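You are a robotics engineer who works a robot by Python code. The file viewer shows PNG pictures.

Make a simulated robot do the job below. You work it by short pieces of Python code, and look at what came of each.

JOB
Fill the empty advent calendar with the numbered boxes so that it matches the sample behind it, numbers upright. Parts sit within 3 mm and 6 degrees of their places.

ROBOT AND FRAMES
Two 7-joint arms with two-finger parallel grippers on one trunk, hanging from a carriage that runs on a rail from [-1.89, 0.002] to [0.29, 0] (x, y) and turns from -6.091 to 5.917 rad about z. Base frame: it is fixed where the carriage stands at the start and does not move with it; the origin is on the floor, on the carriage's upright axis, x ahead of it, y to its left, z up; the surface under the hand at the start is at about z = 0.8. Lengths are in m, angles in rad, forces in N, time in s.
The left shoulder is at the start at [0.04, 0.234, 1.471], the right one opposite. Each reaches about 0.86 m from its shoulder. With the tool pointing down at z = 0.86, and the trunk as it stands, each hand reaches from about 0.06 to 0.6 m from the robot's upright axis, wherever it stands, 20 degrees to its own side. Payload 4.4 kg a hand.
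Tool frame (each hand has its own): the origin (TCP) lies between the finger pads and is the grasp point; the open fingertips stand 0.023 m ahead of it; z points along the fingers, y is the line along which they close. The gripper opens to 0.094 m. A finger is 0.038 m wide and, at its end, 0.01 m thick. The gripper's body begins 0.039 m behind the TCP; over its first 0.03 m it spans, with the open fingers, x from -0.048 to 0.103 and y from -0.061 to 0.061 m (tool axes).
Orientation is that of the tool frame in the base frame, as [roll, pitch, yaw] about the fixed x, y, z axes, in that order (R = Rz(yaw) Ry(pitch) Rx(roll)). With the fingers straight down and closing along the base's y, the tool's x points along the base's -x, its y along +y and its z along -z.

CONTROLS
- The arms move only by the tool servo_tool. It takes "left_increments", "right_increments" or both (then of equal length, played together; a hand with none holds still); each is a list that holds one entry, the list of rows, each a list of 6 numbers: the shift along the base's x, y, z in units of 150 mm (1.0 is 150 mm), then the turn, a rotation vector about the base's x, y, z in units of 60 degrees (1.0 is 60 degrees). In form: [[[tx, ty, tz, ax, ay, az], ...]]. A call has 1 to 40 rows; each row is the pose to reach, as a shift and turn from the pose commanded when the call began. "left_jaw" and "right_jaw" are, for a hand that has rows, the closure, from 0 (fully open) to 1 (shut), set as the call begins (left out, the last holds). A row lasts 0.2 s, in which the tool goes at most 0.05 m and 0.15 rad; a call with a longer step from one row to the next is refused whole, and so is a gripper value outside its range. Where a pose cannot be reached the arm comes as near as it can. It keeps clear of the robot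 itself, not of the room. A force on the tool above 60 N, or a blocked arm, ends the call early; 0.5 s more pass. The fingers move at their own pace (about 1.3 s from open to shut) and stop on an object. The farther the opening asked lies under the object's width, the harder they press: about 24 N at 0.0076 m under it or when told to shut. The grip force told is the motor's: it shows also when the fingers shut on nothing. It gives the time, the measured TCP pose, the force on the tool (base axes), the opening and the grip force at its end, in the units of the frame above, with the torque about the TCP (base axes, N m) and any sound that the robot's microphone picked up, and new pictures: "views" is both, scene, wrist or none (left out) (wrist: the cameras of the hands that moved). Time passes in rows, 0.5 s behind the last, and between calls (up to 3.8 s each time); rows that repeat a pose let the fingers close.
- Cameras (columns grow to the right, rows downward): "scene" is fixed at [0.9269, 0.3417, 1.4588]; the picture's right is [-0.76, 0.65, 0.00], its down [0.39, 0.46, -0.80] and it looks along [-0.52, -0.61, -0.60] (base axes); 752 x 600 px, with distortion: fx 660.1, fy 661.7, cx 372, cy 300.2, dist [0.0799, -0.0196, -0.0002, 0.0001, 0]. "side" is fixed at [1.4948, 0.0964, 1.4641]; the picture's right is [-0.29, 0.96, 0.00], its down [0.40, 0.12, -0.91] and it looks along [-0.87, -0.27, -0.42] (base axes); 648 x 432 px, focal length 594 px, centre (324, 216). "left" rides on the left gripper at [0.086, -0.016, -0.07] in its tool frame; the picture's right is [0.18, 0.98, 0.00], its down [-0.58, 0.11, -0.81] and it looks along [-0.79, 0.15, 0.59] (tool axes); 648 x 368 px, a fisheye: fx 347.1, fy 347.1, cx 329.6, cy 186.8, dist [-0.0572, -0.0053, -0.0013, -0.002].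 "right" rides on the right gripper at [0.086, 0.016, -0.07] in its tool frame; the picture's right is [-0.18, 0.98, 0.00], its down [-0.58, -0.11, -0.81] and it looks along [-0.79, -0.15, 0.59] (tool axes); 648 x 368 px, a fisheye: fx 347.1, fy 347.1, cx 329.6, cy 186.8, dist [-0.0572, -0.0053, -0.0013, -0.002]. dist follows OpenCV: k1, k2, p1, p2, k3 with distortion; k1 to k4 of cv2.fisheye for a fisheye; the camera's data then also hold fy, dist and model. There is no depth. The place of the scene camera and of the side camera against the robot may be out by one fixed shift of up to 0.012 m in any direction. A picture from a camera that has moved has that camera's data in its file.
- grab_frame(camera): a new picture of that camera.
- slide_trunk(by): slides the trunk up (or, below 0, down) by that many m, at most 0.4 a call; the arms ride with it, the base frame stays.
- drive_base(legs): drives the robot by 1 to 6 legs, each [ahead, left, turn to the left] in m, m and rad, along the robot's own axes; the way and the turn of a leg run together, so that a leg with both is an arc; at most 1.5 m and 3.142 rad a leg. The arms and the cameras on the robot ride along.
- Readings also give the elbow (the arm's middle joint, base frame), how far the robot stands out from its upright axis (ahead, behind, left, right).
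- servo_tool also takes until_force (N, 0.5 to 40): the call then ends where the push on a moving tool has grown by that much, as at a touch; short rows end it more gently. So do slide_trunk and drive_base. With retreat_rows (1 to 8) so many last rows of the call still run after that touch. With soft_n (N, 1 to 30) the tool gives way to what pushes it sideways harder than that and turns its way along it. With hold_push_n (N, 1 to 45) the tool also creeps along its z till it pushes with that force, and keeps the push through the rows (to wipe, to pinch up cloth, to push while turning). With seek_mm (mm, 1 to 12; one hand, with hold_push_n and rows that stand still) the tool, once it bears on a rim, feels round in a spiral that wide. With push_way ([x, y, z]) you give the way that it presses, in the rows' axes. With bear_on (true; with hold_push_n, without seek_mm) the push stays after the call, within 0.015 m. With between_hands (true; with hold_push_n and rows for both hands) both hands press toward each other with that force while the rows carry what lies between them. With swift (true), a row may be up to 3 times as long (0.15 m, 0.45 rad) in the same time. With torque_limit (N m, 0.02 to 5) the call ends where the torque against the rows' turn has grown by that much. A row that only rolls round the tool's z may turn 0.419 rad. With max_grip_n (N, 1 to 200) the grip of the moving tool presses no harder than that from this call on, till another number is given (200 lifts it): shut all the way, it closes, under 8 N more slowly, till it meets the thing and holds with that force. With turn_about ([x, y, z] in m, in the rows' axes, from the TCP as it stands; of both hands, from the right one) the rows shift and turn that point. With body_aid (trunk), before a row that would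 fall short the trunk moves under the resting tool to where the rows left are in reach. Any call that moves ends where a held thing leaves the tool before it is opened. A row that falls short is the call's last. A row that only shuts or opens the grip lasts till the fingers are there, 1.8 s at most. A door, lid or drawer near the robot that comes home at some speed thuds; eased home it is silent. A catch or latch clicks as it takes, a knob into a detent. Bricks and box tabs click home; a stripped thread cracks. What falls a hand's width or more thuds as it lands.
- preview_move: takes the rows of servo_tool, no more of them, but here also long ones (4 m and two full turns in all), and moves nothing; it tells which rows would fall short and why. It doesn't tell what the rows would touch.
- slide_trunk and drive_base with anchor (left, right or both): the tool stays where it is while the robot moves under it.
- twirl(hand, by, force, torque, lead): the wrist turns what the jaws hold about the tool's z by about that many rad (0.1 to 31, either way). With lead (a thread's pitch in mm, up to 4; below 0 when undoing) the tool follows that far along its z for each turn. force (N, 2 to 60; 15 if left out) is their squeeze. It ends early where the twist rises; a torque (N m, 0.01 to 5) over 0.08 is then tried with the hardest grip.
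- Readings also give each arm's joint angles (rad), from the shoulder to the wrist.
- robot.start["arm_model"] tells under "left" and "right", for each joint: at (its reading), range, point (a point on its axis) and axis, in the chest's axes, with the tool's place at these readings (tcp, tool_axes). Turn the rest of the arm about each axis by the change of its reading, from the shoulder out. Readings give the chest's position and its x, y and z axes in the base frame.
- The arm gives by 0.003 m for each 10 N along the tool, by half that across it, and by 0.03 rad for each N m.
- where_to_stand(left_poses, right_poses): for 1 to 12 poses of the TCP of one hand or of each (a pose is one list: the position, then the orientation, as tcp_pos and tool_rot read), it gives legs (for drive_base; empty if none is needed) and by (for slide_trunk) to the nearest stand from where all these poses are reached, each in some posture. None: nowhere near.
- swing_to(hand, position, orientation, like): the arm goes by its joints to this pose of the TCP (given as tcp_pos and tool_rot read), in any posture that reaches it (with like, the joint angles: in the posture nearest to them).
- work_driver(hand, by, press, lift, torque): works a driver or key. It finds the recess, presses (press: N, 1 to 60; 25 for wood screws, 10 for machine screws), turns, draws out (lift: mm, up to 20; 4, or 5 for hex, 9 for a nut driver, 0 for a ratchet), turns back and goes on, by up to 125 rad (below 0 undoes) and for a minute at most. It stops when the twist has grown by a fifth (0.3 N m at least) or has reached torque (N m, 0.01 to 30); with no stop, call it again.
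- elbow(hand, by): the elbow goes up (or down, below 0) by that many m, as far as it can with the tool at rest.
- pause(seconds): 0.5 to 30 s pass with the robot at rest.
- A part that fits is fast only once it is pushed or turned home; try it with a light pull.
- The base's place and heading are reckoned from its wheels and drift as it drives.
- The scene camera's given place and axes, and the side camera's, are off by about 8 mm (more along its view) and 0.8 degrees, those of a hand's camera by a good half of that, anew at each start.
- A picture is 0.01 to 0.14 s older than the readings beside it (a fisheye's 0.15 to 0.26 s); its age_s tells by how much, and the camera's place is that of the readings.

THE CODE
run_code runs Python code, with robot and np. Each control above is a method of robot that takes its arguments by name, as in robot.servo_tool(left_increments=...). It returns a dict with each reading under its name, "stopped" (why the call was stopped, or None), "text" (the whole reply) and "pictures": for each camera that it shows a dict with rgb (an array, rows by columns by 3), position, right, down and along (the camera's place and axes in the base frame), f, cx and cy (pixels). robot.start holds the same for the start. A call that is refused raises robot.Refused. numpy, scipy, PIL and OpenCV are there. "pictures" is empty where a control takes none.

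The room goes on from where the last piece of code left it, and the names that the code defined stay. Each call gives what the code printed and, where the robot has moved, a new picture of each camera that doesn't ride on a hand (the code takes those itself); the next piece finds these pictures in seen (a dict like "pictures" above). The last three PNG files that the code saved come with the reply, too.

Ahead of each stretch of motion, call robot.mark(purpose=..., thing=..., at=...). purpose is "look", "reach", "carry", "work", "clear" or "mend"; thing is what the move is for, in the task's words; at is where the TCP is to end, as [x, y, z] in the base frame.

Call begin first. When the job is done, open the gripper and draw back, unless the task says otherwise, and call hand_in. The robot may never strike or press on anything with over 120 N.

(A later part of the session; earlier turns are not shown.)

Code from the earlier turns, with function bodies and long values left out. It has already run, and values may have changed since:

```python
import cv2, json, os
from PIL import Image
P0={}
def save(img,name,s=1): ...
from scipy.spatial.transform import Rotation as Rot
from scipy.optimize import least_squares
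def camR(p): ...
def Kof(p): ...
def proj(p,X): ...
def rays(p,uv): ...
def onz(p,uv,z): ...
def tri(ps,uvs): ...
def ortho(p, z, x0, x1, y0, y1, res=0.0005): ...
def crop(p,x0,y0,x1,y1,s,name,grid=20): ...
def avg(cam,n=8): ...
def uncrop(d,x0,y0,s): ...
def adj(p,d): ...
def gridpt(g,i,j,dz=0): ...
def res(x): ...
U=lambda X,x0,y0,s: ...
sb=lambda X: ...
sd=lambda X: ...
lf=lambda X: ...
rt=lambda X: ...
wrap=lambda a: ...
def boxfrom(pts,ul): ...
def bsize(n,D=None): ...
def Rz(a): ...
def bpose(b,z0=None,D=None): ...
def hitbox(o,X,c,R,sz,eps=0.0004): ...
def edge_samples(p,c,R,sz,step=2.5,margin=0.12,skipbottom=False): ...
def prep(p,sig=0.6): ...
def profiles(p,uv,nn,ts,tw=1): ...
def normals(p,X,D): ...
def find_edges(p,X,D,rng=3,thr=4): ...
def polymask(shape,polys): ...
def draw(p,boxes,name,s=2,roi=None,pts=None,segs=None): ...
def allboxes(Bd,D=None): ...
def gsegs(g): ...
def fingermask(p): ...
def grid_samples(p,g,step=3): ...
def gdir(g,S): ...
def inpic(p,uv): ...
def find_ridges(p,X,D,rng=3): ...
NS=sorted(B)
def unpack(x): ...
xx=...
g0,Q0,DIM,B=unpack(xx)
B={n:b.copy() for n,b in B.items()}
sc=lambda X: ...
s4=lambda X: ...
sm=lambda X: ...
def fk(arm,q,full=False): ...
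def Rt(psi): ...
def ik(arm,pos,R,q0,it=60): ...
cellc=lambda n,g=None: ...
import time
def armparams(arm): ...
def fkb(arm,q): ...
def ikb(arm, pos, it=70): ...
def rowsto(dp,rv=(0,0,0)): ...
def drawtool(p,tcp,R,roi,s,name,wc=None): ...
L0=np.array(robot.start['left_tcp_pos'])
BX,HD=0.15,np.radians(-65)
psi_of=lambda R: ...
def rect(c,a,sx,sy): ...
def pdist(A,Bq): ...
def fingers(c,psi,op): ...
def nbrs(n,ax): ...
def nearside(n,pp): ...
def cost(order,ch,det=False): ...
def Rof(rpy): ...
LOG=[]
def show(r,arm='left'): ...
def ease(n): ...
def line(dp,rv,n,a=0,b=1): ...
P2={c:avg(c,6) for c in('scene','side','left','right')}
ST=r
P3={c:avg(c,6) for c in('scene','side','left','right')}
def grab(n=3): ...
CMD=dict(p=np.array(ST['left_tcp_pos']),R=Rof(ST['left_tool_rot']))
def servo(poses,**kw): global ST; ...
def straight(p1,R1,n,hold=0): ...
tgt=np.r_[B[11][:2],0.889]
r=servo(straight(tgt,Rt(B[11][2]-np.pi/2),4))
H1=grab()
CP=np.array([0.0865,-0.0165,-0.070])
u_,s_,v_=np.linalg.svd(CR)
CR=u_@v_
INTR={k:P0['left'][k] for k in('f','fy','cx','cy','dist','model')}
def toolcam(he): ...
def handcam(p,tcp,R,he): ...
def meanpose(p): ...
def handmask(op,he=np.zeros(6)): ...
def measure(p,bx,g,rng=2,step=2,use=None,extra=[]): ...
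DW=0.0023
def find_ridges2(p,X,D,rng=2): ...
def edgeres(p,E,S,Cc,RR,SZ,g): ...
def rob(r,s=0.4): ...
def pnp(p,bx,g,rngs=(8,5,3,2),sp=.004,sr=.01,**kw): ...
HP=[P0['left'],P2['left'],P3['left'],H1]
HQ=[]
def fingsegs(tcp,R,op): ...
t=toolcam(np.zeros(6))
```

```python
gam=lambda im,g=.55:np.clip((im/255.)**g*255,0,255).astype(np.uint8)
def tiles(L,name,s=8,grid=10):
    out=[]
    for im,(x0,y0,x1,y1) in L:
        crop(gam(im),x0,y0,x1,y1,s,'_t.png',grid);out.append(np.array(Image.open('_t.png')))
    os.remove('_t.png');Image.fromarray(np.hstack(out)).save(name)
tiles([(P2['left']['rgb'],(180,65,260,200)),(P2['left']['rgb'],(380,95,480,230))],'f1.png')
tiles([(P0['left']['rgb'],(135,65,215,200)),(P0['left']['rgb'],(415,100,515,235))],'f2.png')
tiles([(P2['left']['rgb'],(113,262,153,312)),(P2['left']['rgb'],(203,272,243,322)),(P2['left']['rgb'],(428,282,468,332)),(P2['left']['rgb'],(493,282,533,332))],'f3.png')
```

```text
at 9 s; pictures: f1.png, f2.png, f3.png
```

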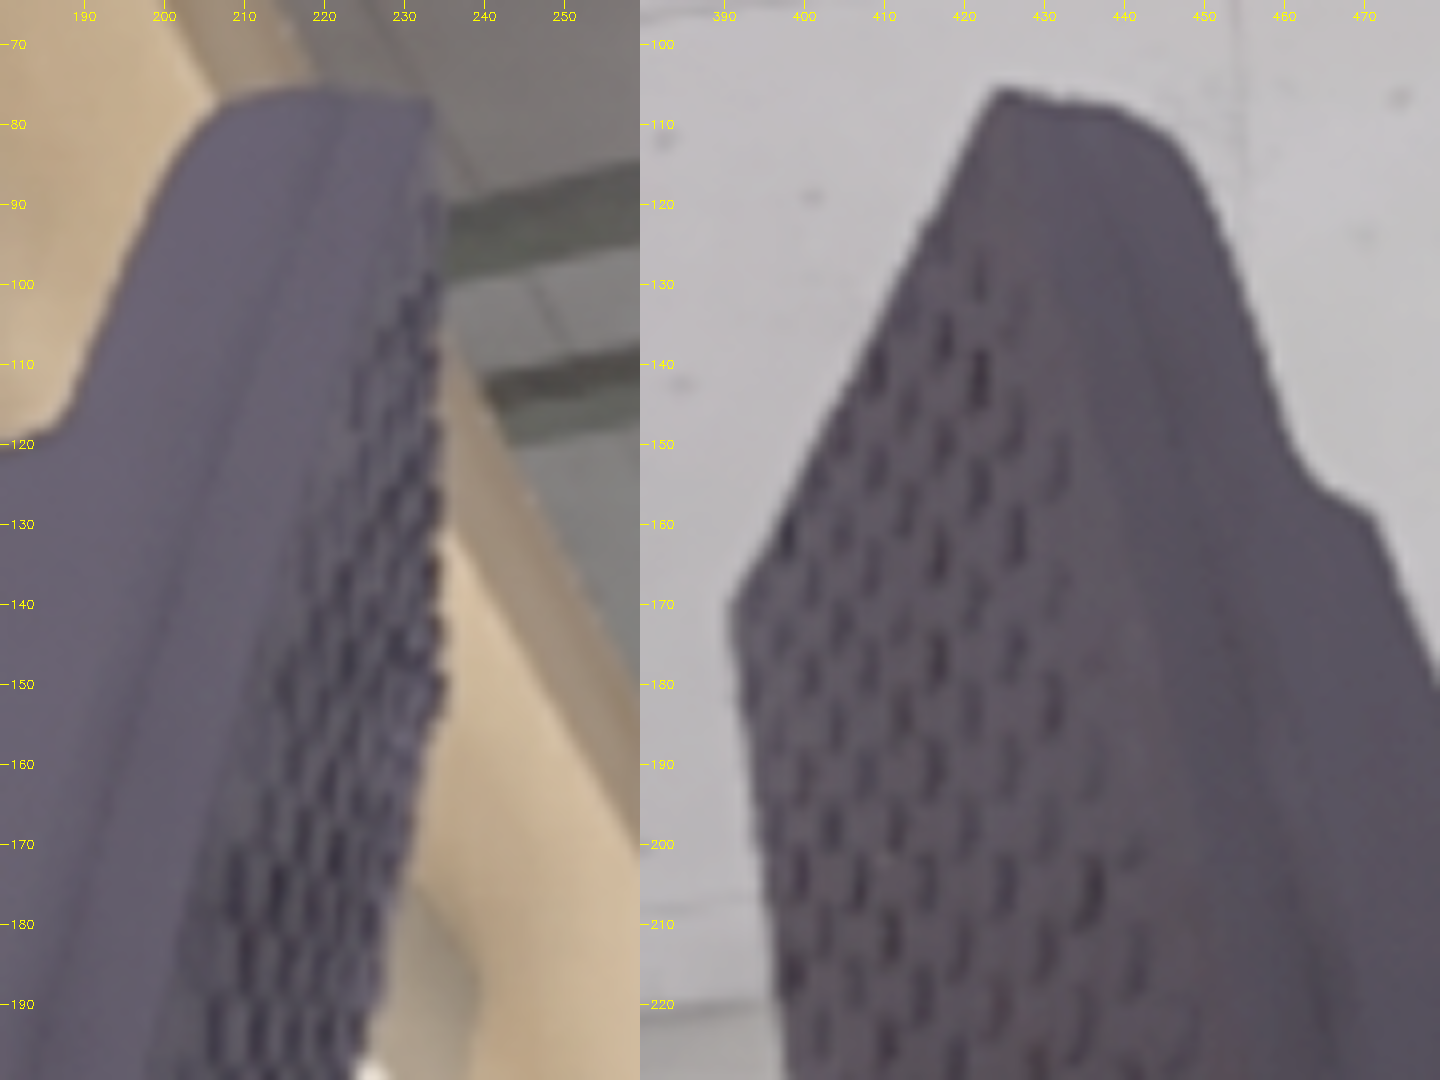

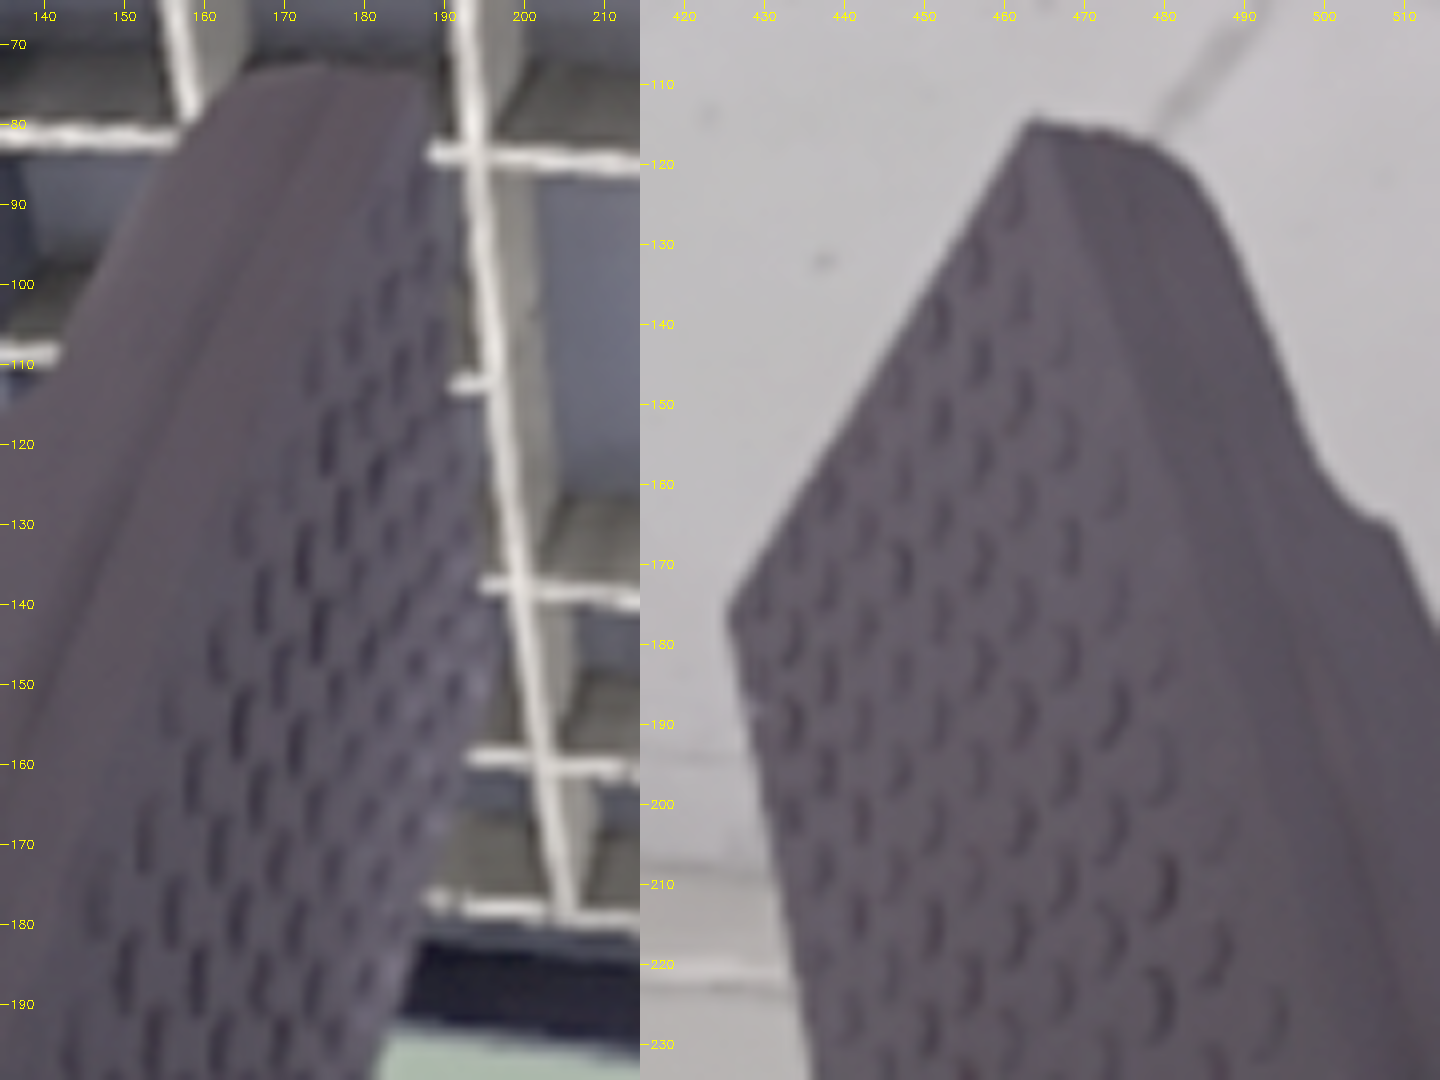

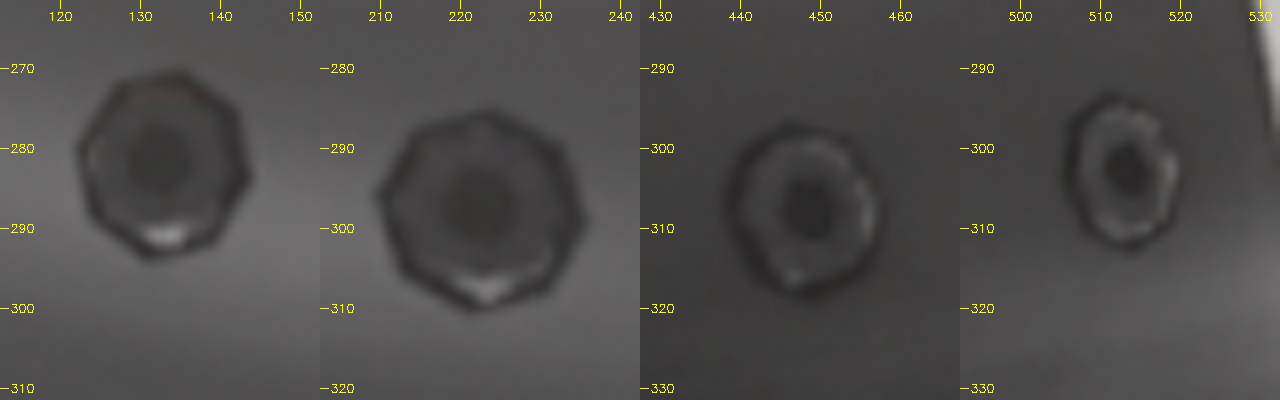

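```python
FF=[(.0619,-1,1,(233.7,77.1)),(.0619,-1,-1,(235.4,151.4)),(.0619,1,1,(423.9,105.4)),(.0619,1,-1,(390.6,170.2)),(.094,-1,1,(187.6,73.8)),(.094,-1,-1,(196.7,145.8)),(.094,1,1,(463.2,114.4)),(.094,1,-1,(425.3,175.8))]
SCR=np.array([(132.7,281.9),(222.7,297.7),(448.7,307.7),(513.2,302.9)])
def fingres(he,f):
    t=toolcam(he);X=np.array([[sx*f[0],sy*(o/2+f[1]),f[2]] for o,sy,sx,uv in FF])
    r=(proj(t,X)-np.array([a[3] for a in FF])).ravel()/0.7
    S=np.array([[f[3],y,f[4]] for y in(-f[6],-f[5],f[5],f[6])]);r2=(proj(t,S)-SCR).ravel()/0.5
    return np.r_[r,r2,(f[0]-.0185)/.001,f[1]/.002,(f[2]-.0225)/.0007,(f[3]-.027)/.005]
f0=np.array([.0185,0.001,.0225,.027,-.047,.022,.04])
s=least_squares(lambda x:np.r_[fingres(x[:6],x[6:]),x[:3]/.003,x[3:6]/.006],np.r_[np.zeros(6),f0]);C=np.linalg.inv(s.jac.T@s.jac)
print((s.x[:3]*1e3).round(1),np.degrees(s.x[3:6]).round(2),(s.x[6:]*1e3).round(1),s.fun.round(1));print((np.sqrt(np.diag(C))*1e3).round(1))
HE=s.x[:6].copy();FP=s.x[6:].copy()
# joint bundle
for c in('scene','side'):P2[c].pop('_f',None)
P2['scene']['mask']=polymask((600,752),[[(30,270),(264,213),(318,377),(110,465)]]);P2['side']['mask']=polymask((432,648),[[(200,230),(255,208),(319,303),(240,395)]])
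CALBOX=lambda g:(gridpt(g,3,2.5,-.014),Rz(g[3]),np.array([.273,.229,.024]))
def dcam(p,q):return np.r_[q['position']-p['position'],Rot.from_matrix(camR(q).T@camR(p)).as_rotvec()]
VIEWS=[dict(p=P2['scene'],q=Q0['scene'],kind='fix'),dict(p=P2['side'],q=Q0['side'],kind='fix'),dict(p=P0['right'],q=Q0['right'],kind='right')]+[dict(p=p,q=q,kind='hand',drove=k>1) for k,(p,q) in enumerate(zip(HP,HQ))]
for v in VIEWS:prep(v['p']);v['d']=dcam(v['p'],v['q']);v['have']=list(NS)
ODO=np.zeros(3);SH=xx[30:33].copy()
def bundle(views,rngs=(2.5,1.5,1.5)):
    global g0,DIM,B,HE,FP,ODO,SH
    from scipy.sparse import lil_matrix
    x=np.r_[g0,[DIM[k] for k in('w','l','h','zt')],HE,FP,ODO,SH,np.concatenate([B[n] for n in NS]),np.concatenate([v['d'] for v in views])];o=29+72
    def up(x):
        D=dict(zip(('w','l','h','zt'),x[6:10]));return x[:6],D,{n:x[29+3*i:32+3*i] for i,n in enumerate(NS)}
    for rng in rngs:
        g,D,Bd=up(x);bx=allboxes(Bd,D);M=[];xs=x.copy()
        for k,v in enumerate(views):
            idx=[NS.index(n) for n in v['have']];E,S=measure(adj(v['p'],x[o+6*k:o+6*k+6]),[bx[i] for i in idx],g,rng,step=2 if v['kind']=='fix' else 3,extra=[CALBOX(g)]+v.get('extra',[]))
            E[:,0]=np.array(idx)[E[:,0].astype(int)];M.append((E,S))
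        def f(x,det=False):
            g,D,Bd=up(x);bx=allboxes(Bd,D);A=[np.array([b[k] for b in bx]) for k in range(3)];he=x[10:16];r=[];pri=[fingres(he,x[16:23]),he[:3]/.003,he[3:]/.006,x[23:26]/[.004,.002,.008],x[26:29]/.006];dd=[]
            for k,v in enumerate(views):
                d=x[o+6*k:o+6*k+6];q=adj(v['p'],d);r.append(edgeres(q,*M[k],*A,g))
                if v['kind']=='fix':pri+=[(d[:3]-x[26:29])/.005,d[3:]/.009]
                elif v['kind']=='right':pri+=[d[:3]/.003,d[3:]/.006]
                else:
                    if 'mp' not in v:v['mp']=meanpose(v['p'])
                    tcp,R=v['mp']
                    if not v['drove']:Z=Rz(x[25]);tcp=Z@tcp+[x[23],x[24],0];R=Z@R
                    e=dcam(handcam(v['p'],tcp,R,he),q);dd.append(e);pri+=[e[:3]/.0007,e[3:]/.002]
            if det:return r,dd
            return np.concatenate([rob(np.concatenate(r))/2]+pri+[(x[29:o]-xs[29:o])/np.tile([.01,.01,.3],24)])
        sc=np.r_[[.001]*29,np.tile([.001,.001,.02],24),np.tile([.001]*3+[.003]*3,len(views))]
        s=least_squares(f,x,x_scale=sc,max_nfev=10);x=s.x
    g0,DIM,B=up(x.copy());HE=x[10:16].copy();FP=x[16:23].copy();ODO=x[23:26].copy();SH=x[26:29].copy()
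    for k,v in enumerate(views):v['d']=x[o+6*k:o+6*k+6].copy();v['q']=adj(v['p'],v['d'])
    r,dd=f(x,True);print('grid',g0.round(5),{k:round(v,5) for k,v in DIM.items()},'sd',(np.sqrt(np.diag(np.linalg.inv(s.jac.T@s.jac)))[:16]*1e3).round(2))
    print('HE',(HE[:3]*1e3).round(2),np.degrees(HE[3:]).round(2),'FP',(FP*1e3).round(1),'ODO',ODO.round(4),[round(float(np.median(np.abs(a))),2) for a in r])
    for e in dd:print('  ',(e[:3]*1e3).round(1),np.degrees(e[3:]).round(2))
t0=time.time();bundle(VIEWS);print(time.time()-t0)
def toolpose(q):
    t=toolcam(HE);R=camR(q).T@camR(t);return q['position']-R@t['position'],R
tp,R=toolpose(VIEWS[-1]['q']);print(tp,np.degrees(psi_of(R)),np.degrees(R[:2,2]),B[11],np.degrees(B[11][2]))
```

```text
[-0.6  2.5  3.1] [-0.06 -0.12 -0.35] [ 18.3   1.1  22.3  26.7 -49.6  21.6  39.4] [ 0.7  0.  -1.1 -0.2 -0.1 -0.1  0.5 -0.1  0.4  0.1 -0.4  2.  -0.3 -0.4
  0.3 -1.4 -0.  -0.5  0.2 -0.3  0.2  0.4 -0.1  0.6 -0.2  0.6 -0.2 -0.1
 -0.2  0.8  1.  -0.2 -0.4 -1. ]
[1.  0.4 1.2 1.8 5.2 2.7 0.2 0.4 0.7 1.  1.  0.4 0.7]
grid [ 0.68488 -0.02624  0.82569 -0.00173  0.0446   0.04464] {'w': np.float64(0.03978), 'l': np.float64(0.08418), 'h': np.float64(0.03316), 'zt': np.float64(0.80055)} sd [0.85 0.95 1.14 2.03 0.13 0.13 0.11 0.27 0.14 1.17 0.73 0.27 0.95 0.97
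 1.15 1.82]
HE [-0.66  2.38  3.61] [-0.1  -0.27 -0.38] FP [ 18.2   1.   22.3  26.5 -49.3  21.7  39.5] ODO [-0.0012 -0.0012  0.0002] [0.06, 0.14, 0.13, 0.1, 0.24, 0.11, 0.12]
   [-0.1  0.5  0.5] [ 0.04 -0.01 -0.11]
   [ 0.1 -0.6  0.5] [ 0.01 -0.02  0.1 ]
   [ 0.2  1.3 -0.3] [0.03 0.01 0.24]
   [ 0.1 -1.2 -0.7] [-0.04  0.   -0.21]
66.09760928153992
[ 0.48373728 -0.14388314  0.88691599] -88.46829592011221 [-0.08603789  0.0723206 ] [ 0.48350879 -0.1418273   0.01900929] 1.089152005125039
at 9 s; pictures: none, as the robot has not moved
```

```python
TIP=0.023;DEPTH=0.0103
ZG=DIM['zt']+DIM['h']-DEPTH+TIP
def corrected(tp,R,goal,Rg):
    """command that takes the seen pose (tp,R) to the goal"""
    return CMD['p']+(np.array(goal)-tp),Rg@R.T@CMD['R']
goal=np.r_[B[11][:2],ZG];p1,R1=corrected(tp,R,goal,Rt(B[11][2]-np.pi/2))
robot.mark(purpose='reach',thing='box 11',at=list(goal))
r=servo(straight(p1,R1,4));show(r)
H2=grab()
r=servo([(p1,R1)],left_jaw=1.0,max_grip_n=15);show(r)
H3=grab();save(np.vstack([H2['rgb'],H3['rgb']]),'l.png',2)
```

```text
t 9.9 stop None tcp [0.485, -0.1417, 0.8567] psi -88.84 tilt [1.06 0.08] F [-3.7, 4.5, 25.6] open 0.0614 0.1 q [-0.272, 0.29, -0.29, 1.705, 0.176, -1.356, -0.091] elb [0.4381, 0.1673, 1.117] chest [0.1494, 0.0002, 1.4711]
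    ["left joints allow a turn about the tool's z of: [4.538, -1.571]"]
t 15.1 stop None tcp [0.4916, -0.1424, 0.8547] psi -88.50 tilt [ 1.53 -0.07] F [8.0, 0.5, 19.1] open 0.02 13.4 q [-0.271, 0.293, -0.283, 1.703, 0.178, -1.353, -0.093] elb [0.4402, 0.1637, 1.1177] chest [0.1532, -0.0006, 1.4713]
    ["left joints allow a turn about the tool's z of: [4.538, -1.571]"]
at 16 s; pictures: scene, side, l.png
```

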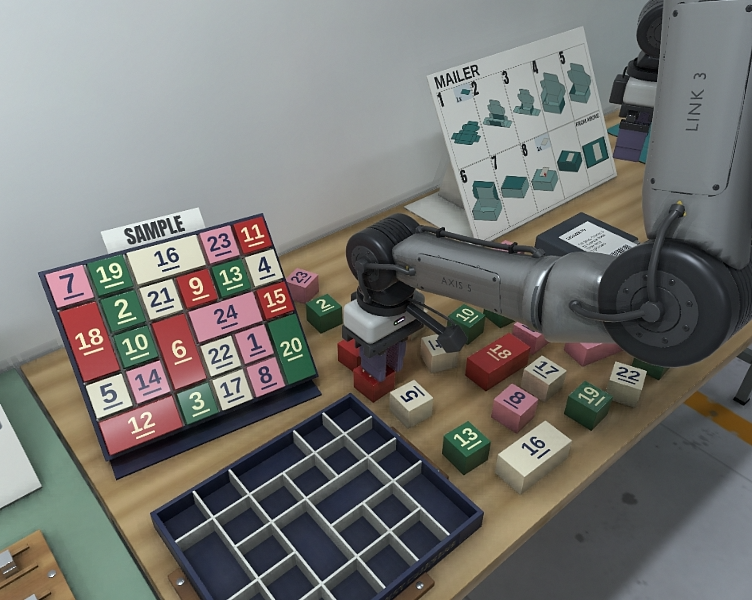

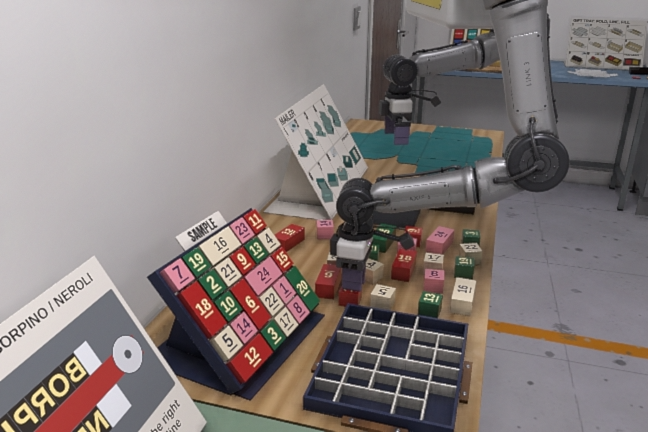

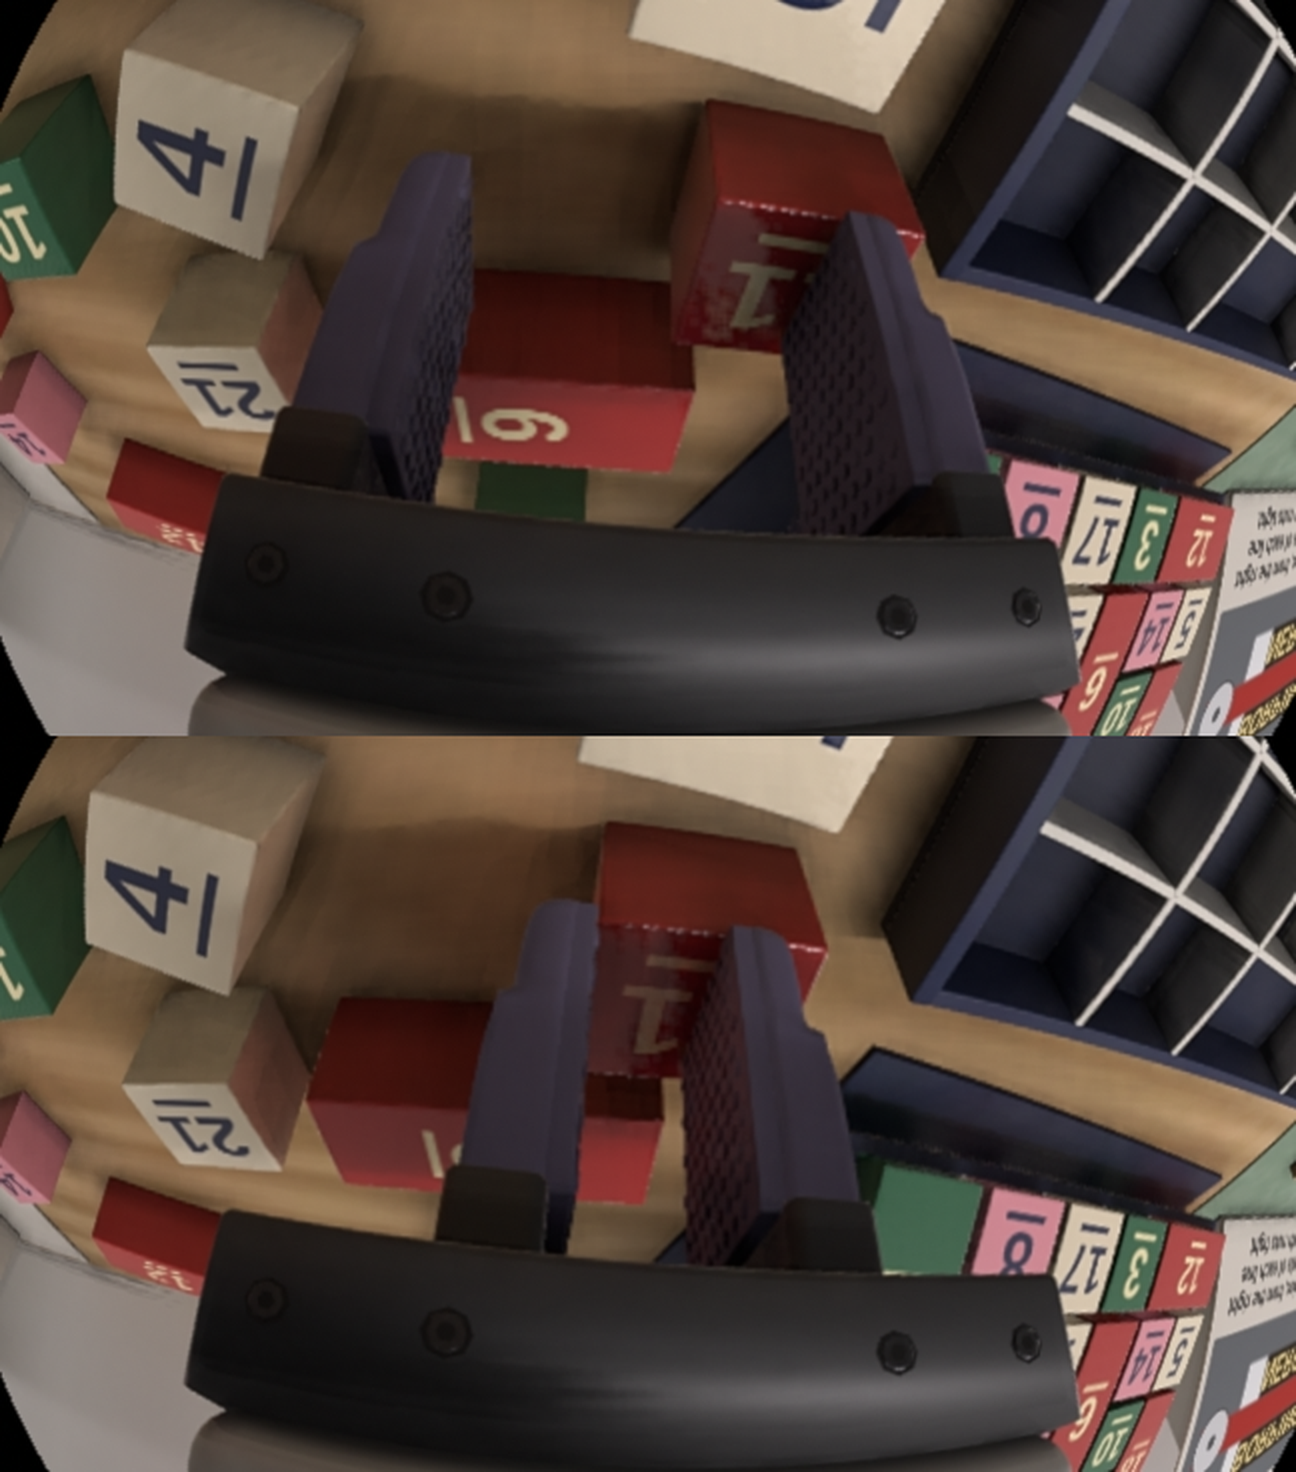

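```python
print(p1,goal,tp,[ (l[1]['p'].round(4)) for l in LOG])
outs=[]
for p in(H2,H3):
    p['mask']=handmask(p['op'],HE);tcp,R=meanpose(p);prep(p);oth={n:b for n,b in B.items() if n!=11}
    q,d,m,n=pnp(handcam(p,tcp,R,HE),allboxes(oth),g0);p['cam']=q;print((d[:3]*1e3).round(1),np.degrees(d[3:]).round(2),round(m,2),n,toolpose(q)[0])
    outs.append(draw(q,allboxes(B),None,2,segs=gsegs(g0)+fingsegs(*toolpose(q),p['op'])))
save(np.vstack(outs),'o1.png')
sc_=avg('scene',4);qs=dict(VIEWS[0]['q'],rgb=sc_['rgb'])
a=draw(qs,allboxes({11:B[11]}),None,6,(320,310,440,430),segs=fingsegs(*toolpose(H3['cam']),H3['op']))
b=draw(dict(qs,rgb=P3['scene']['rgb']),allboxes({11:B[11]}),None,6,(320,310,440,430))
save(np.hstack([a,b]),'o2.png')
```

```text
[ 0.48477881 -0.1408178   0.84849535] [ 0.48350879 -0.1418273   0.84641134] [ 0.48373728 -0.14388314  0.88691599] [array([ 0.485 , -0.1429,  0.889 ]), array([ 0.4848, -0.1408,  0.8485]), array([ 0.4848, -0.1408,  0.8485])]
[ 1.1 -1.8  0.1] [ 0.1   0.74 -0.19] 0.17 797 [ 0.48451887 -0.14282658  0.85591225]
[-0.2 -1.3 -0.3] [ 0.01  0.09 -0.16] 0.16 798 [ 0.49138229 -0.1437703   0.85554029]
at 18 s; pictures: o1.png, o2.png
```

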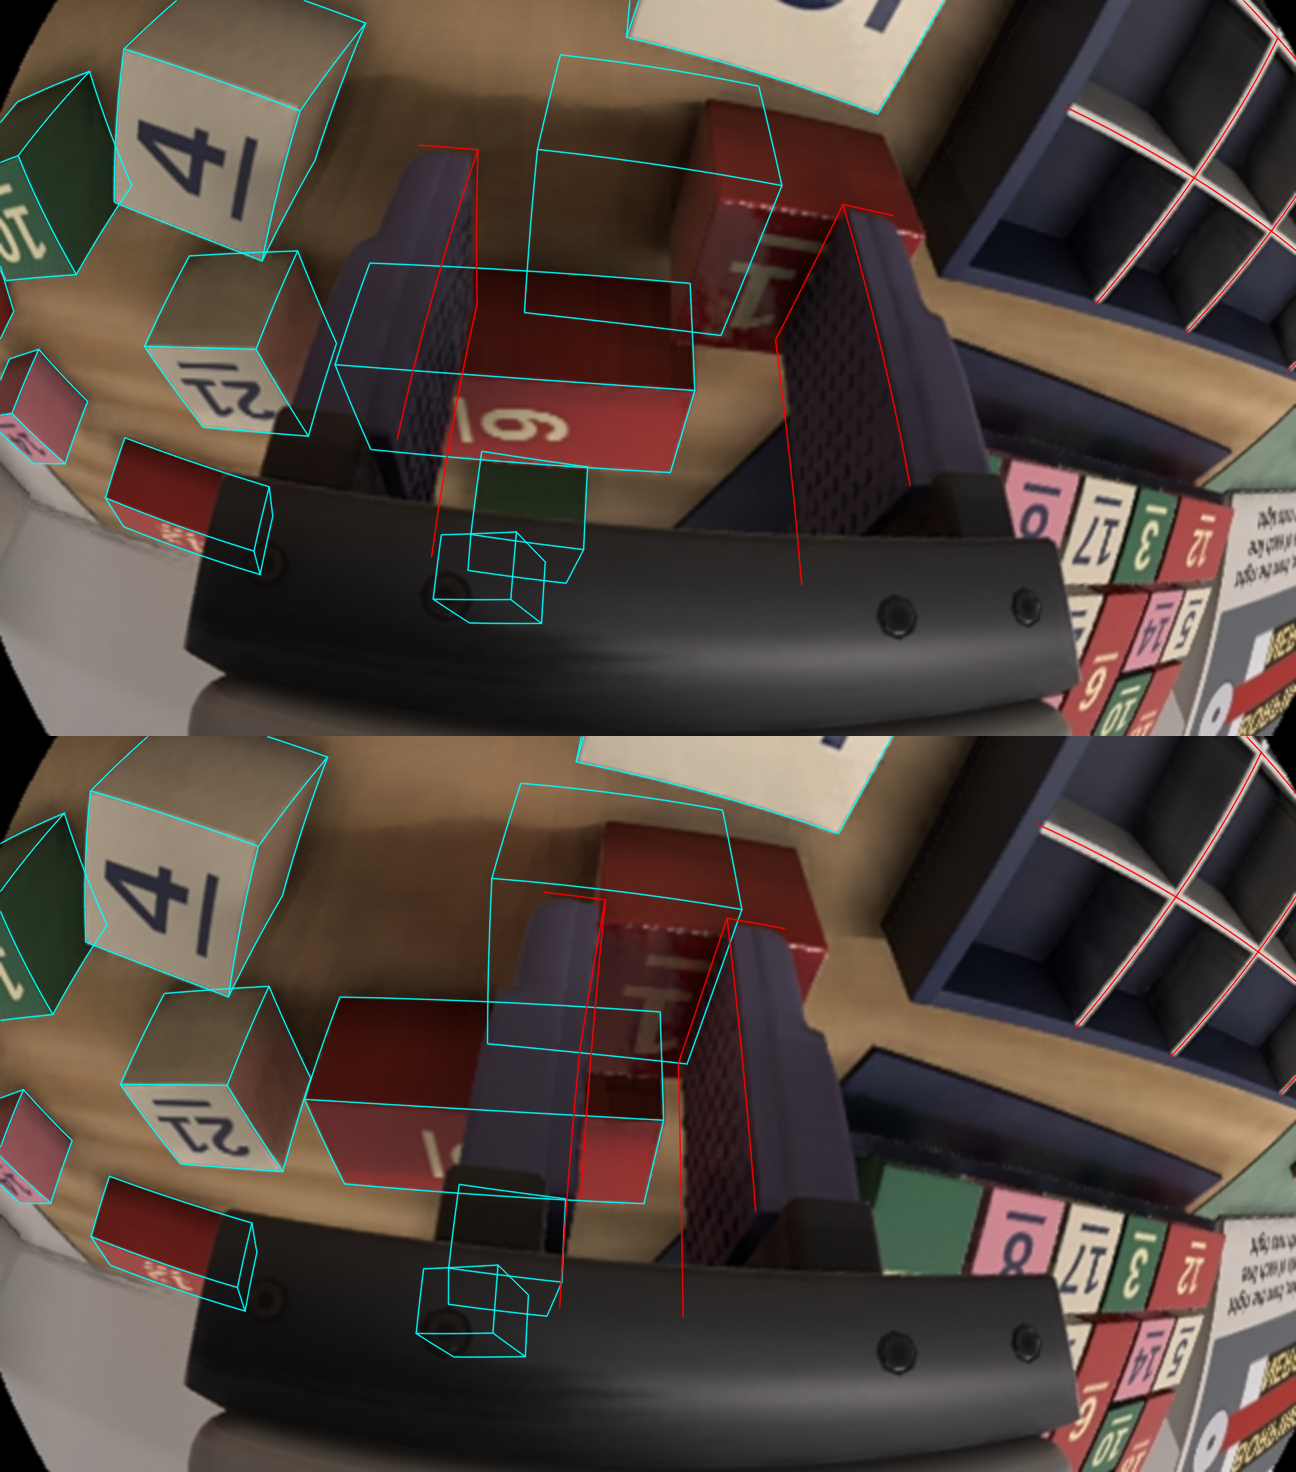

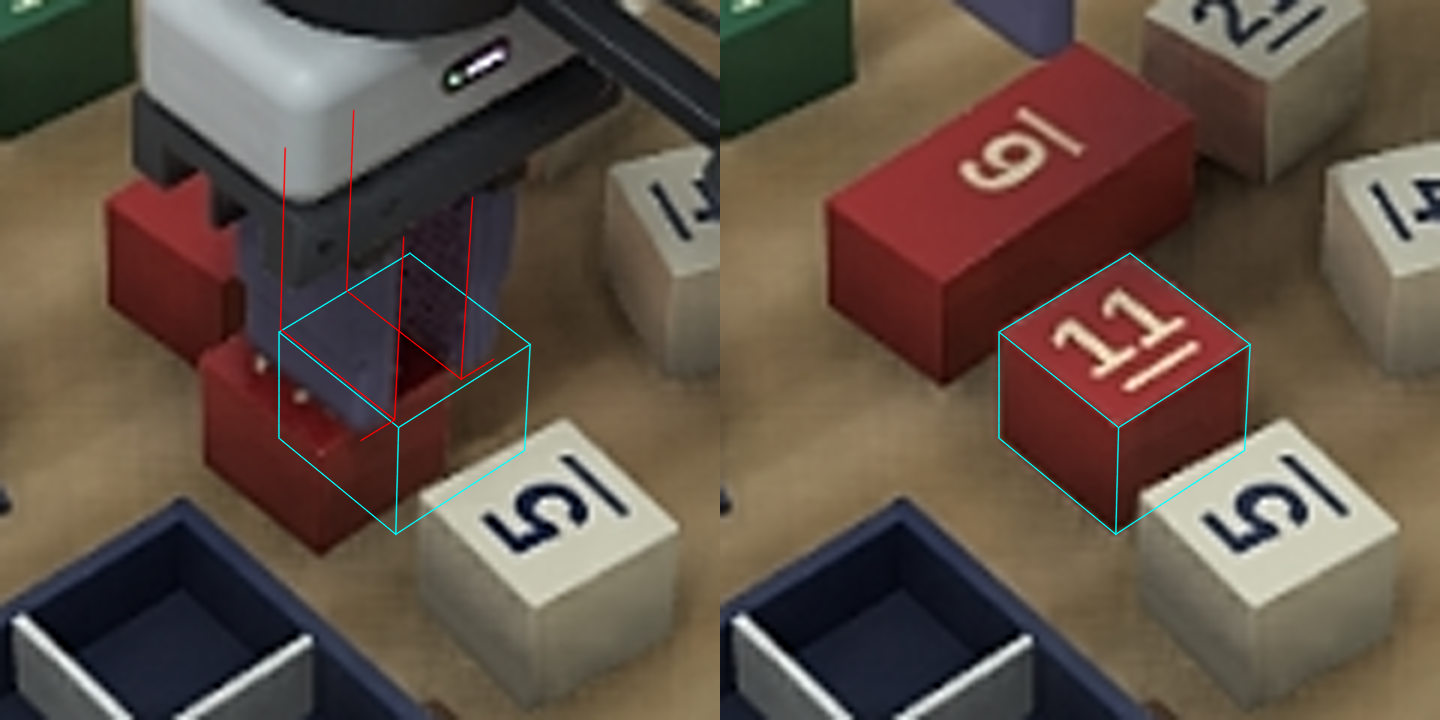

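```python
def fitbox(q,n,b0,others,z0=None,rngs=(8,5,3,2),g=None,search=False):
    """planar pose of one box in a calibrated picture"""
    b=np.array(b0,float);sz=bsize(n);g=g0 if g is None else g
    for rng in rngs:
        bx=[(*bpose(b,z0),sz)];E,_=measure(q,bx,g,rng,step=2,extra=others)
        def f(v):
            c,R=bpose(v,z0);return np.r_[rob(edgeres(q,E,np.zeros((0,6)),c[None],R[None],sz[None],g),max(.4,rng/4)),(v-b)/[.01,.01,.3]]
        b=least_squares(f,b,x_scale=[.001,.001,.02]).x
    c,R=bpose(b,z0);r=edgeres(q,E,np.zeros((0,6)),c[None],R[None],sz[None],g)
    return b,float(np.mean(np.abs(r)<.7)) if len(r) else 0,len(r)
c3=onz(H3['cam'],[(826/2,(946-736)/2)],.8337)[0];print(c3)
b11,fr,n=fitbox(H3['cam'],11,[c3[0]-.02,c3[1]-.02,0.02],[]);print(b11,fr,n)
robot.mark(purpose='mend',thing='box 11',at=[float(b11[0]),float(b11[1]),0.878])
r=servo(straight(np.r_[CMD['p'][:2]+[.002,0],0.870],CMD['R'],2));show(r)
tg=np.r_[b11[:2]+[.001,.001],0.878]
r=servo(straight(tg,Rt(b11[2]-np.pi/2),3,hold=1),left_jaw=1-0.056/0.094);show(r)
def locate(p,have,extra=[],rngs=(6,3,2)):
    p['mask']=handmask(p['op'],HE);tcp,R=meanpose(p);prep(p)
    q,d,m,n=pnp(handcam(p,tcp,R,HE),have,g0,rngs=rngs,sp=.002,sr=.005,extra=[CALBOX(g0)]+extra);p['cam']=q
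    print('  cam corr',(d[:3]*1e3).round(1),np.degrees(d[3:]).round(2),'res %.2f n %d'%(m,n));return q
H4=grab();oth={n:b for n,b in B.items() if n!=11};q=locate(H4,allboxes(oth))
b11,fr,n=fitbox(q,11,b11,allboxes(oth));print(b11,np.degrees(b11[2]),fr,n,toolpose(q)[0])
draw(q,allboxes({**oth,11:b11}),'o1.png',2)
```

```text
[ 0.51973499 -0.12588694  0.8337    ]
[ 0.50161119 -0.14769736  0.07103765] 0.8616352201257862 159
t 19.4 stop None tcp [0.4867, -0.1412, 0.8693] psi -88.56 tilt [ 0.04 -0.17] F [0.8, -0.2, 0.2] open 0.0001 19.0 q [-0.284, 0.304, -0.278, 1.756, 0.202, -1.393, -0.091] elb [0.4441, 0.1718, 1.1199] chest [0.1501, -0.0007, 1.4705]
    ["left joints allow a turn about the tool's z of: [4.538, -1.571]"]
t 20.5 stop None tcp [0.5026, -0.1457, 0.8777] psi -85.81 tilt [ 0.05 -0.23] F [-0.3, -0.1, 0.0] open 0.0565 0.1 q [-0.265, 0.309, -0.244, 1.761, 0.225, -1.421, -0.073] elb [0.4496, 0.1657, 1.1161] chest [0.15, -0.0007, 1.4705]
    ["left joints allow a turn about the tool's z of: [4.538, -1.571]"]
  cam corr [-0.6 -1.5 -0.4] [ 0.04 -0.05 -0.23] res 0.09 n 695
[ 0.49785508 -0.14688513  0.05043753] 2.8898574919806483 0.9015748031496063 254 [ 0.50211431 -0.14721949  0.87730911]
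at 21 s; pictures: scene, side, o1.png
```

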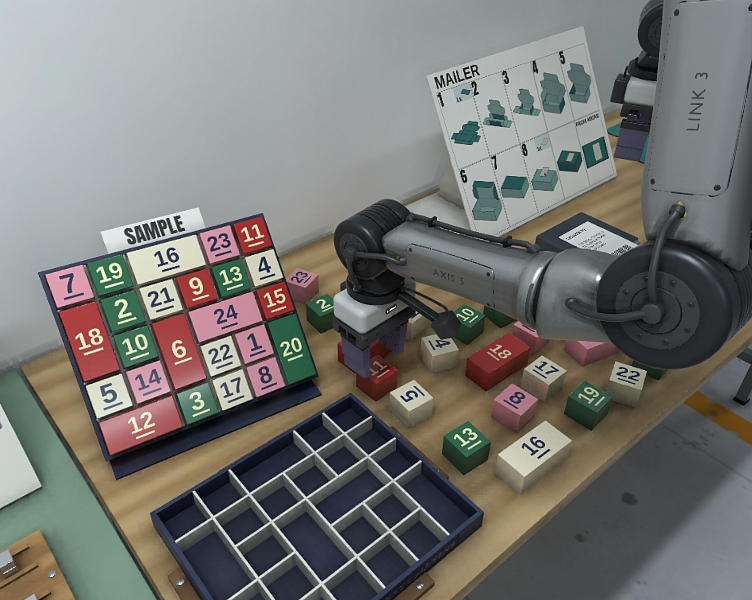

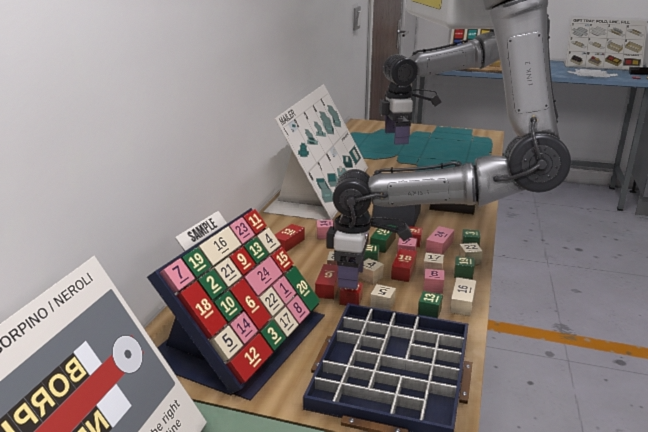

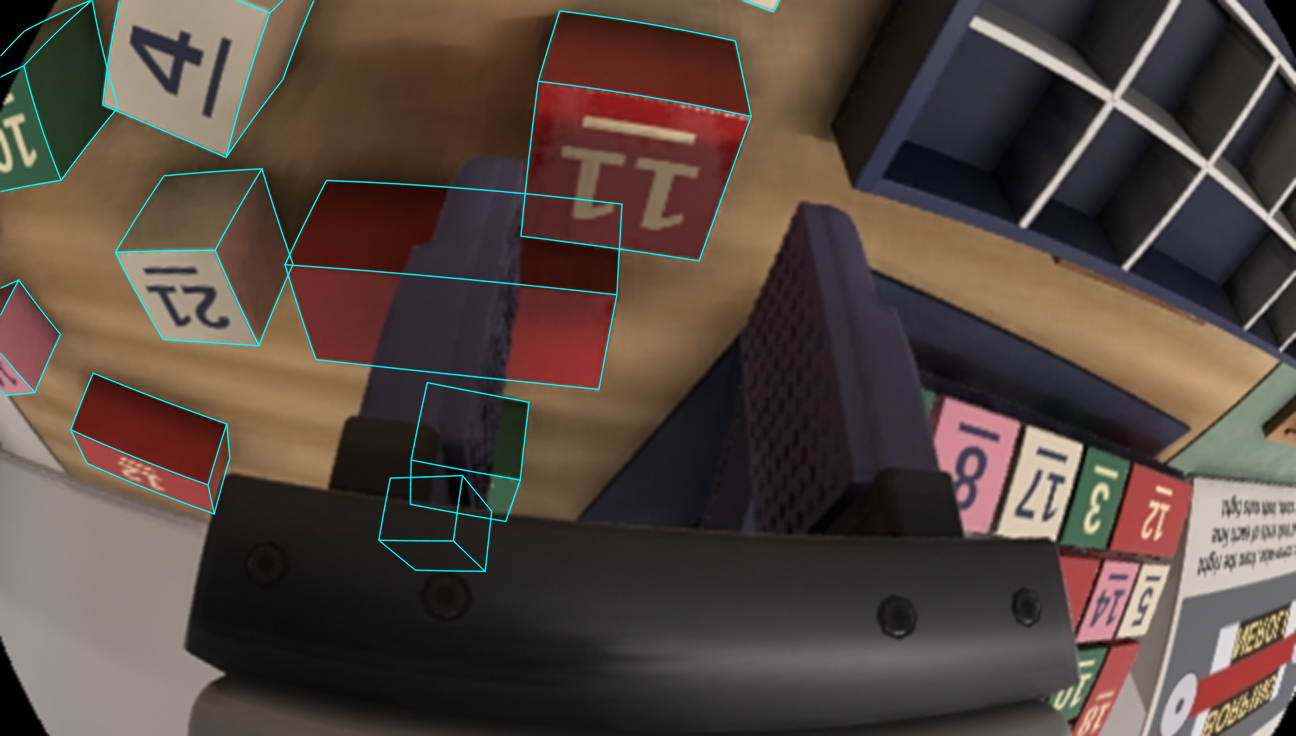

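```python
B[11]=b11;tp,R=toolpose(q)
goal=np.r_[B[11][:2],ZG];p1,R1=corrected(tp,R,goal,Rt(B[11][2]-np.pi/2))
robot.mark(purpose='mend',thing='box 11',at=list(goal))
path=[(np.r_[p1[:2],CMD['p'][2]-.012],R1),(np.r_[p1[:2],p1[2]+.008],R1),(p1,R1)]
r=servo(path,until_force=4);show(r)
H5=grab();q=locate(H5,allboxes(oth));b11,fr,n=fitbox(q,11,b11,allboxes(oth),rngs=(4,2));tp,R=toolpose(q);print(b11,np.degrees(b11[2]),fr,n,tp,np.degrees(psi_of(R)),np.degrees(R[:2,2]))
ok=not r['stopped'] and fr>.6 and np.linalg.norm(b11[:2]-tp[:2])<.003
if ok:
    r=servo([(p1,R1)],left_jaw=1.0,max_grip_n=15);show(r)
    H6=grab();q=locate(H6,allboxes(oth));b11,fr,n=fitbox(q,11,b11,allboxes(oth),rngs=(4,2));tp,R=toolpose(q);print(b11,np.degrees(b11[2]),fr,n,tp,np.degrees(psi_of(R)),np.degrees(R[:2,2]))
draw(q,allboxes({**oth,11:b11}),'o1.png',2)
```

```text
t 22.2 stop None tcp [0.4977, -0.1452, 0.846] psi -87.01 tilt [-0.39  0.15] F [-0.6, -0.1, -0.3] open 0.0565 0.1 q [-0.244, 0.293, -0.269, 1.648, 0.218, -1.339, -0.099] elb [0.4471, 0.1578, 1.1124] chest [0.15, -0.0007, 1.4705]
    ["left joints allow a turn about the tool's z of: [4.538, -1.571]"]
  cam corr [-0.7 -1.3  1.3] [ 0.13 -0.08 -0.22] res 0.17 n 721
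[ 0.49774579 -0.14688952  0.04864996] 2.787437515513139 0.9072847682119205 302 [ 0.49735282 -0.14741836  0.84753985] -87.17090290896533 [-0.27077688  0.30600532]
t 23.7 stop None tcp [0.4976, -0.1454, 0.8461] psi -87.01 tilt [-0.27  0.04] F [-0.5, -0.9, 0.7] open 0.0386 14.2 q [-0.244, 0.293, -0.269, 1.649, 0.218, -1.339, -0.099] elb [0.4471, 0.1578, 1.1124] chest [0.15, -0.0007, 1.4705]
    ["left joints allow a turn about the tool's z of: [4.538, -1.571]"]
  cam corr [-0.7 -1.3 -0.7] [ 0.16 -0.04 -0.22] res 0.17 n 721
[ 0.49722594 -0.14705626  0.06586693] 3.7738969960975006 0.803030303030303 198 [ 0.4972927  -0.14757394  0.84574713] -87.18142678656542 [-0.23729206  0.26604315]
at 24 s; pictures: scene, side, o1.png
```

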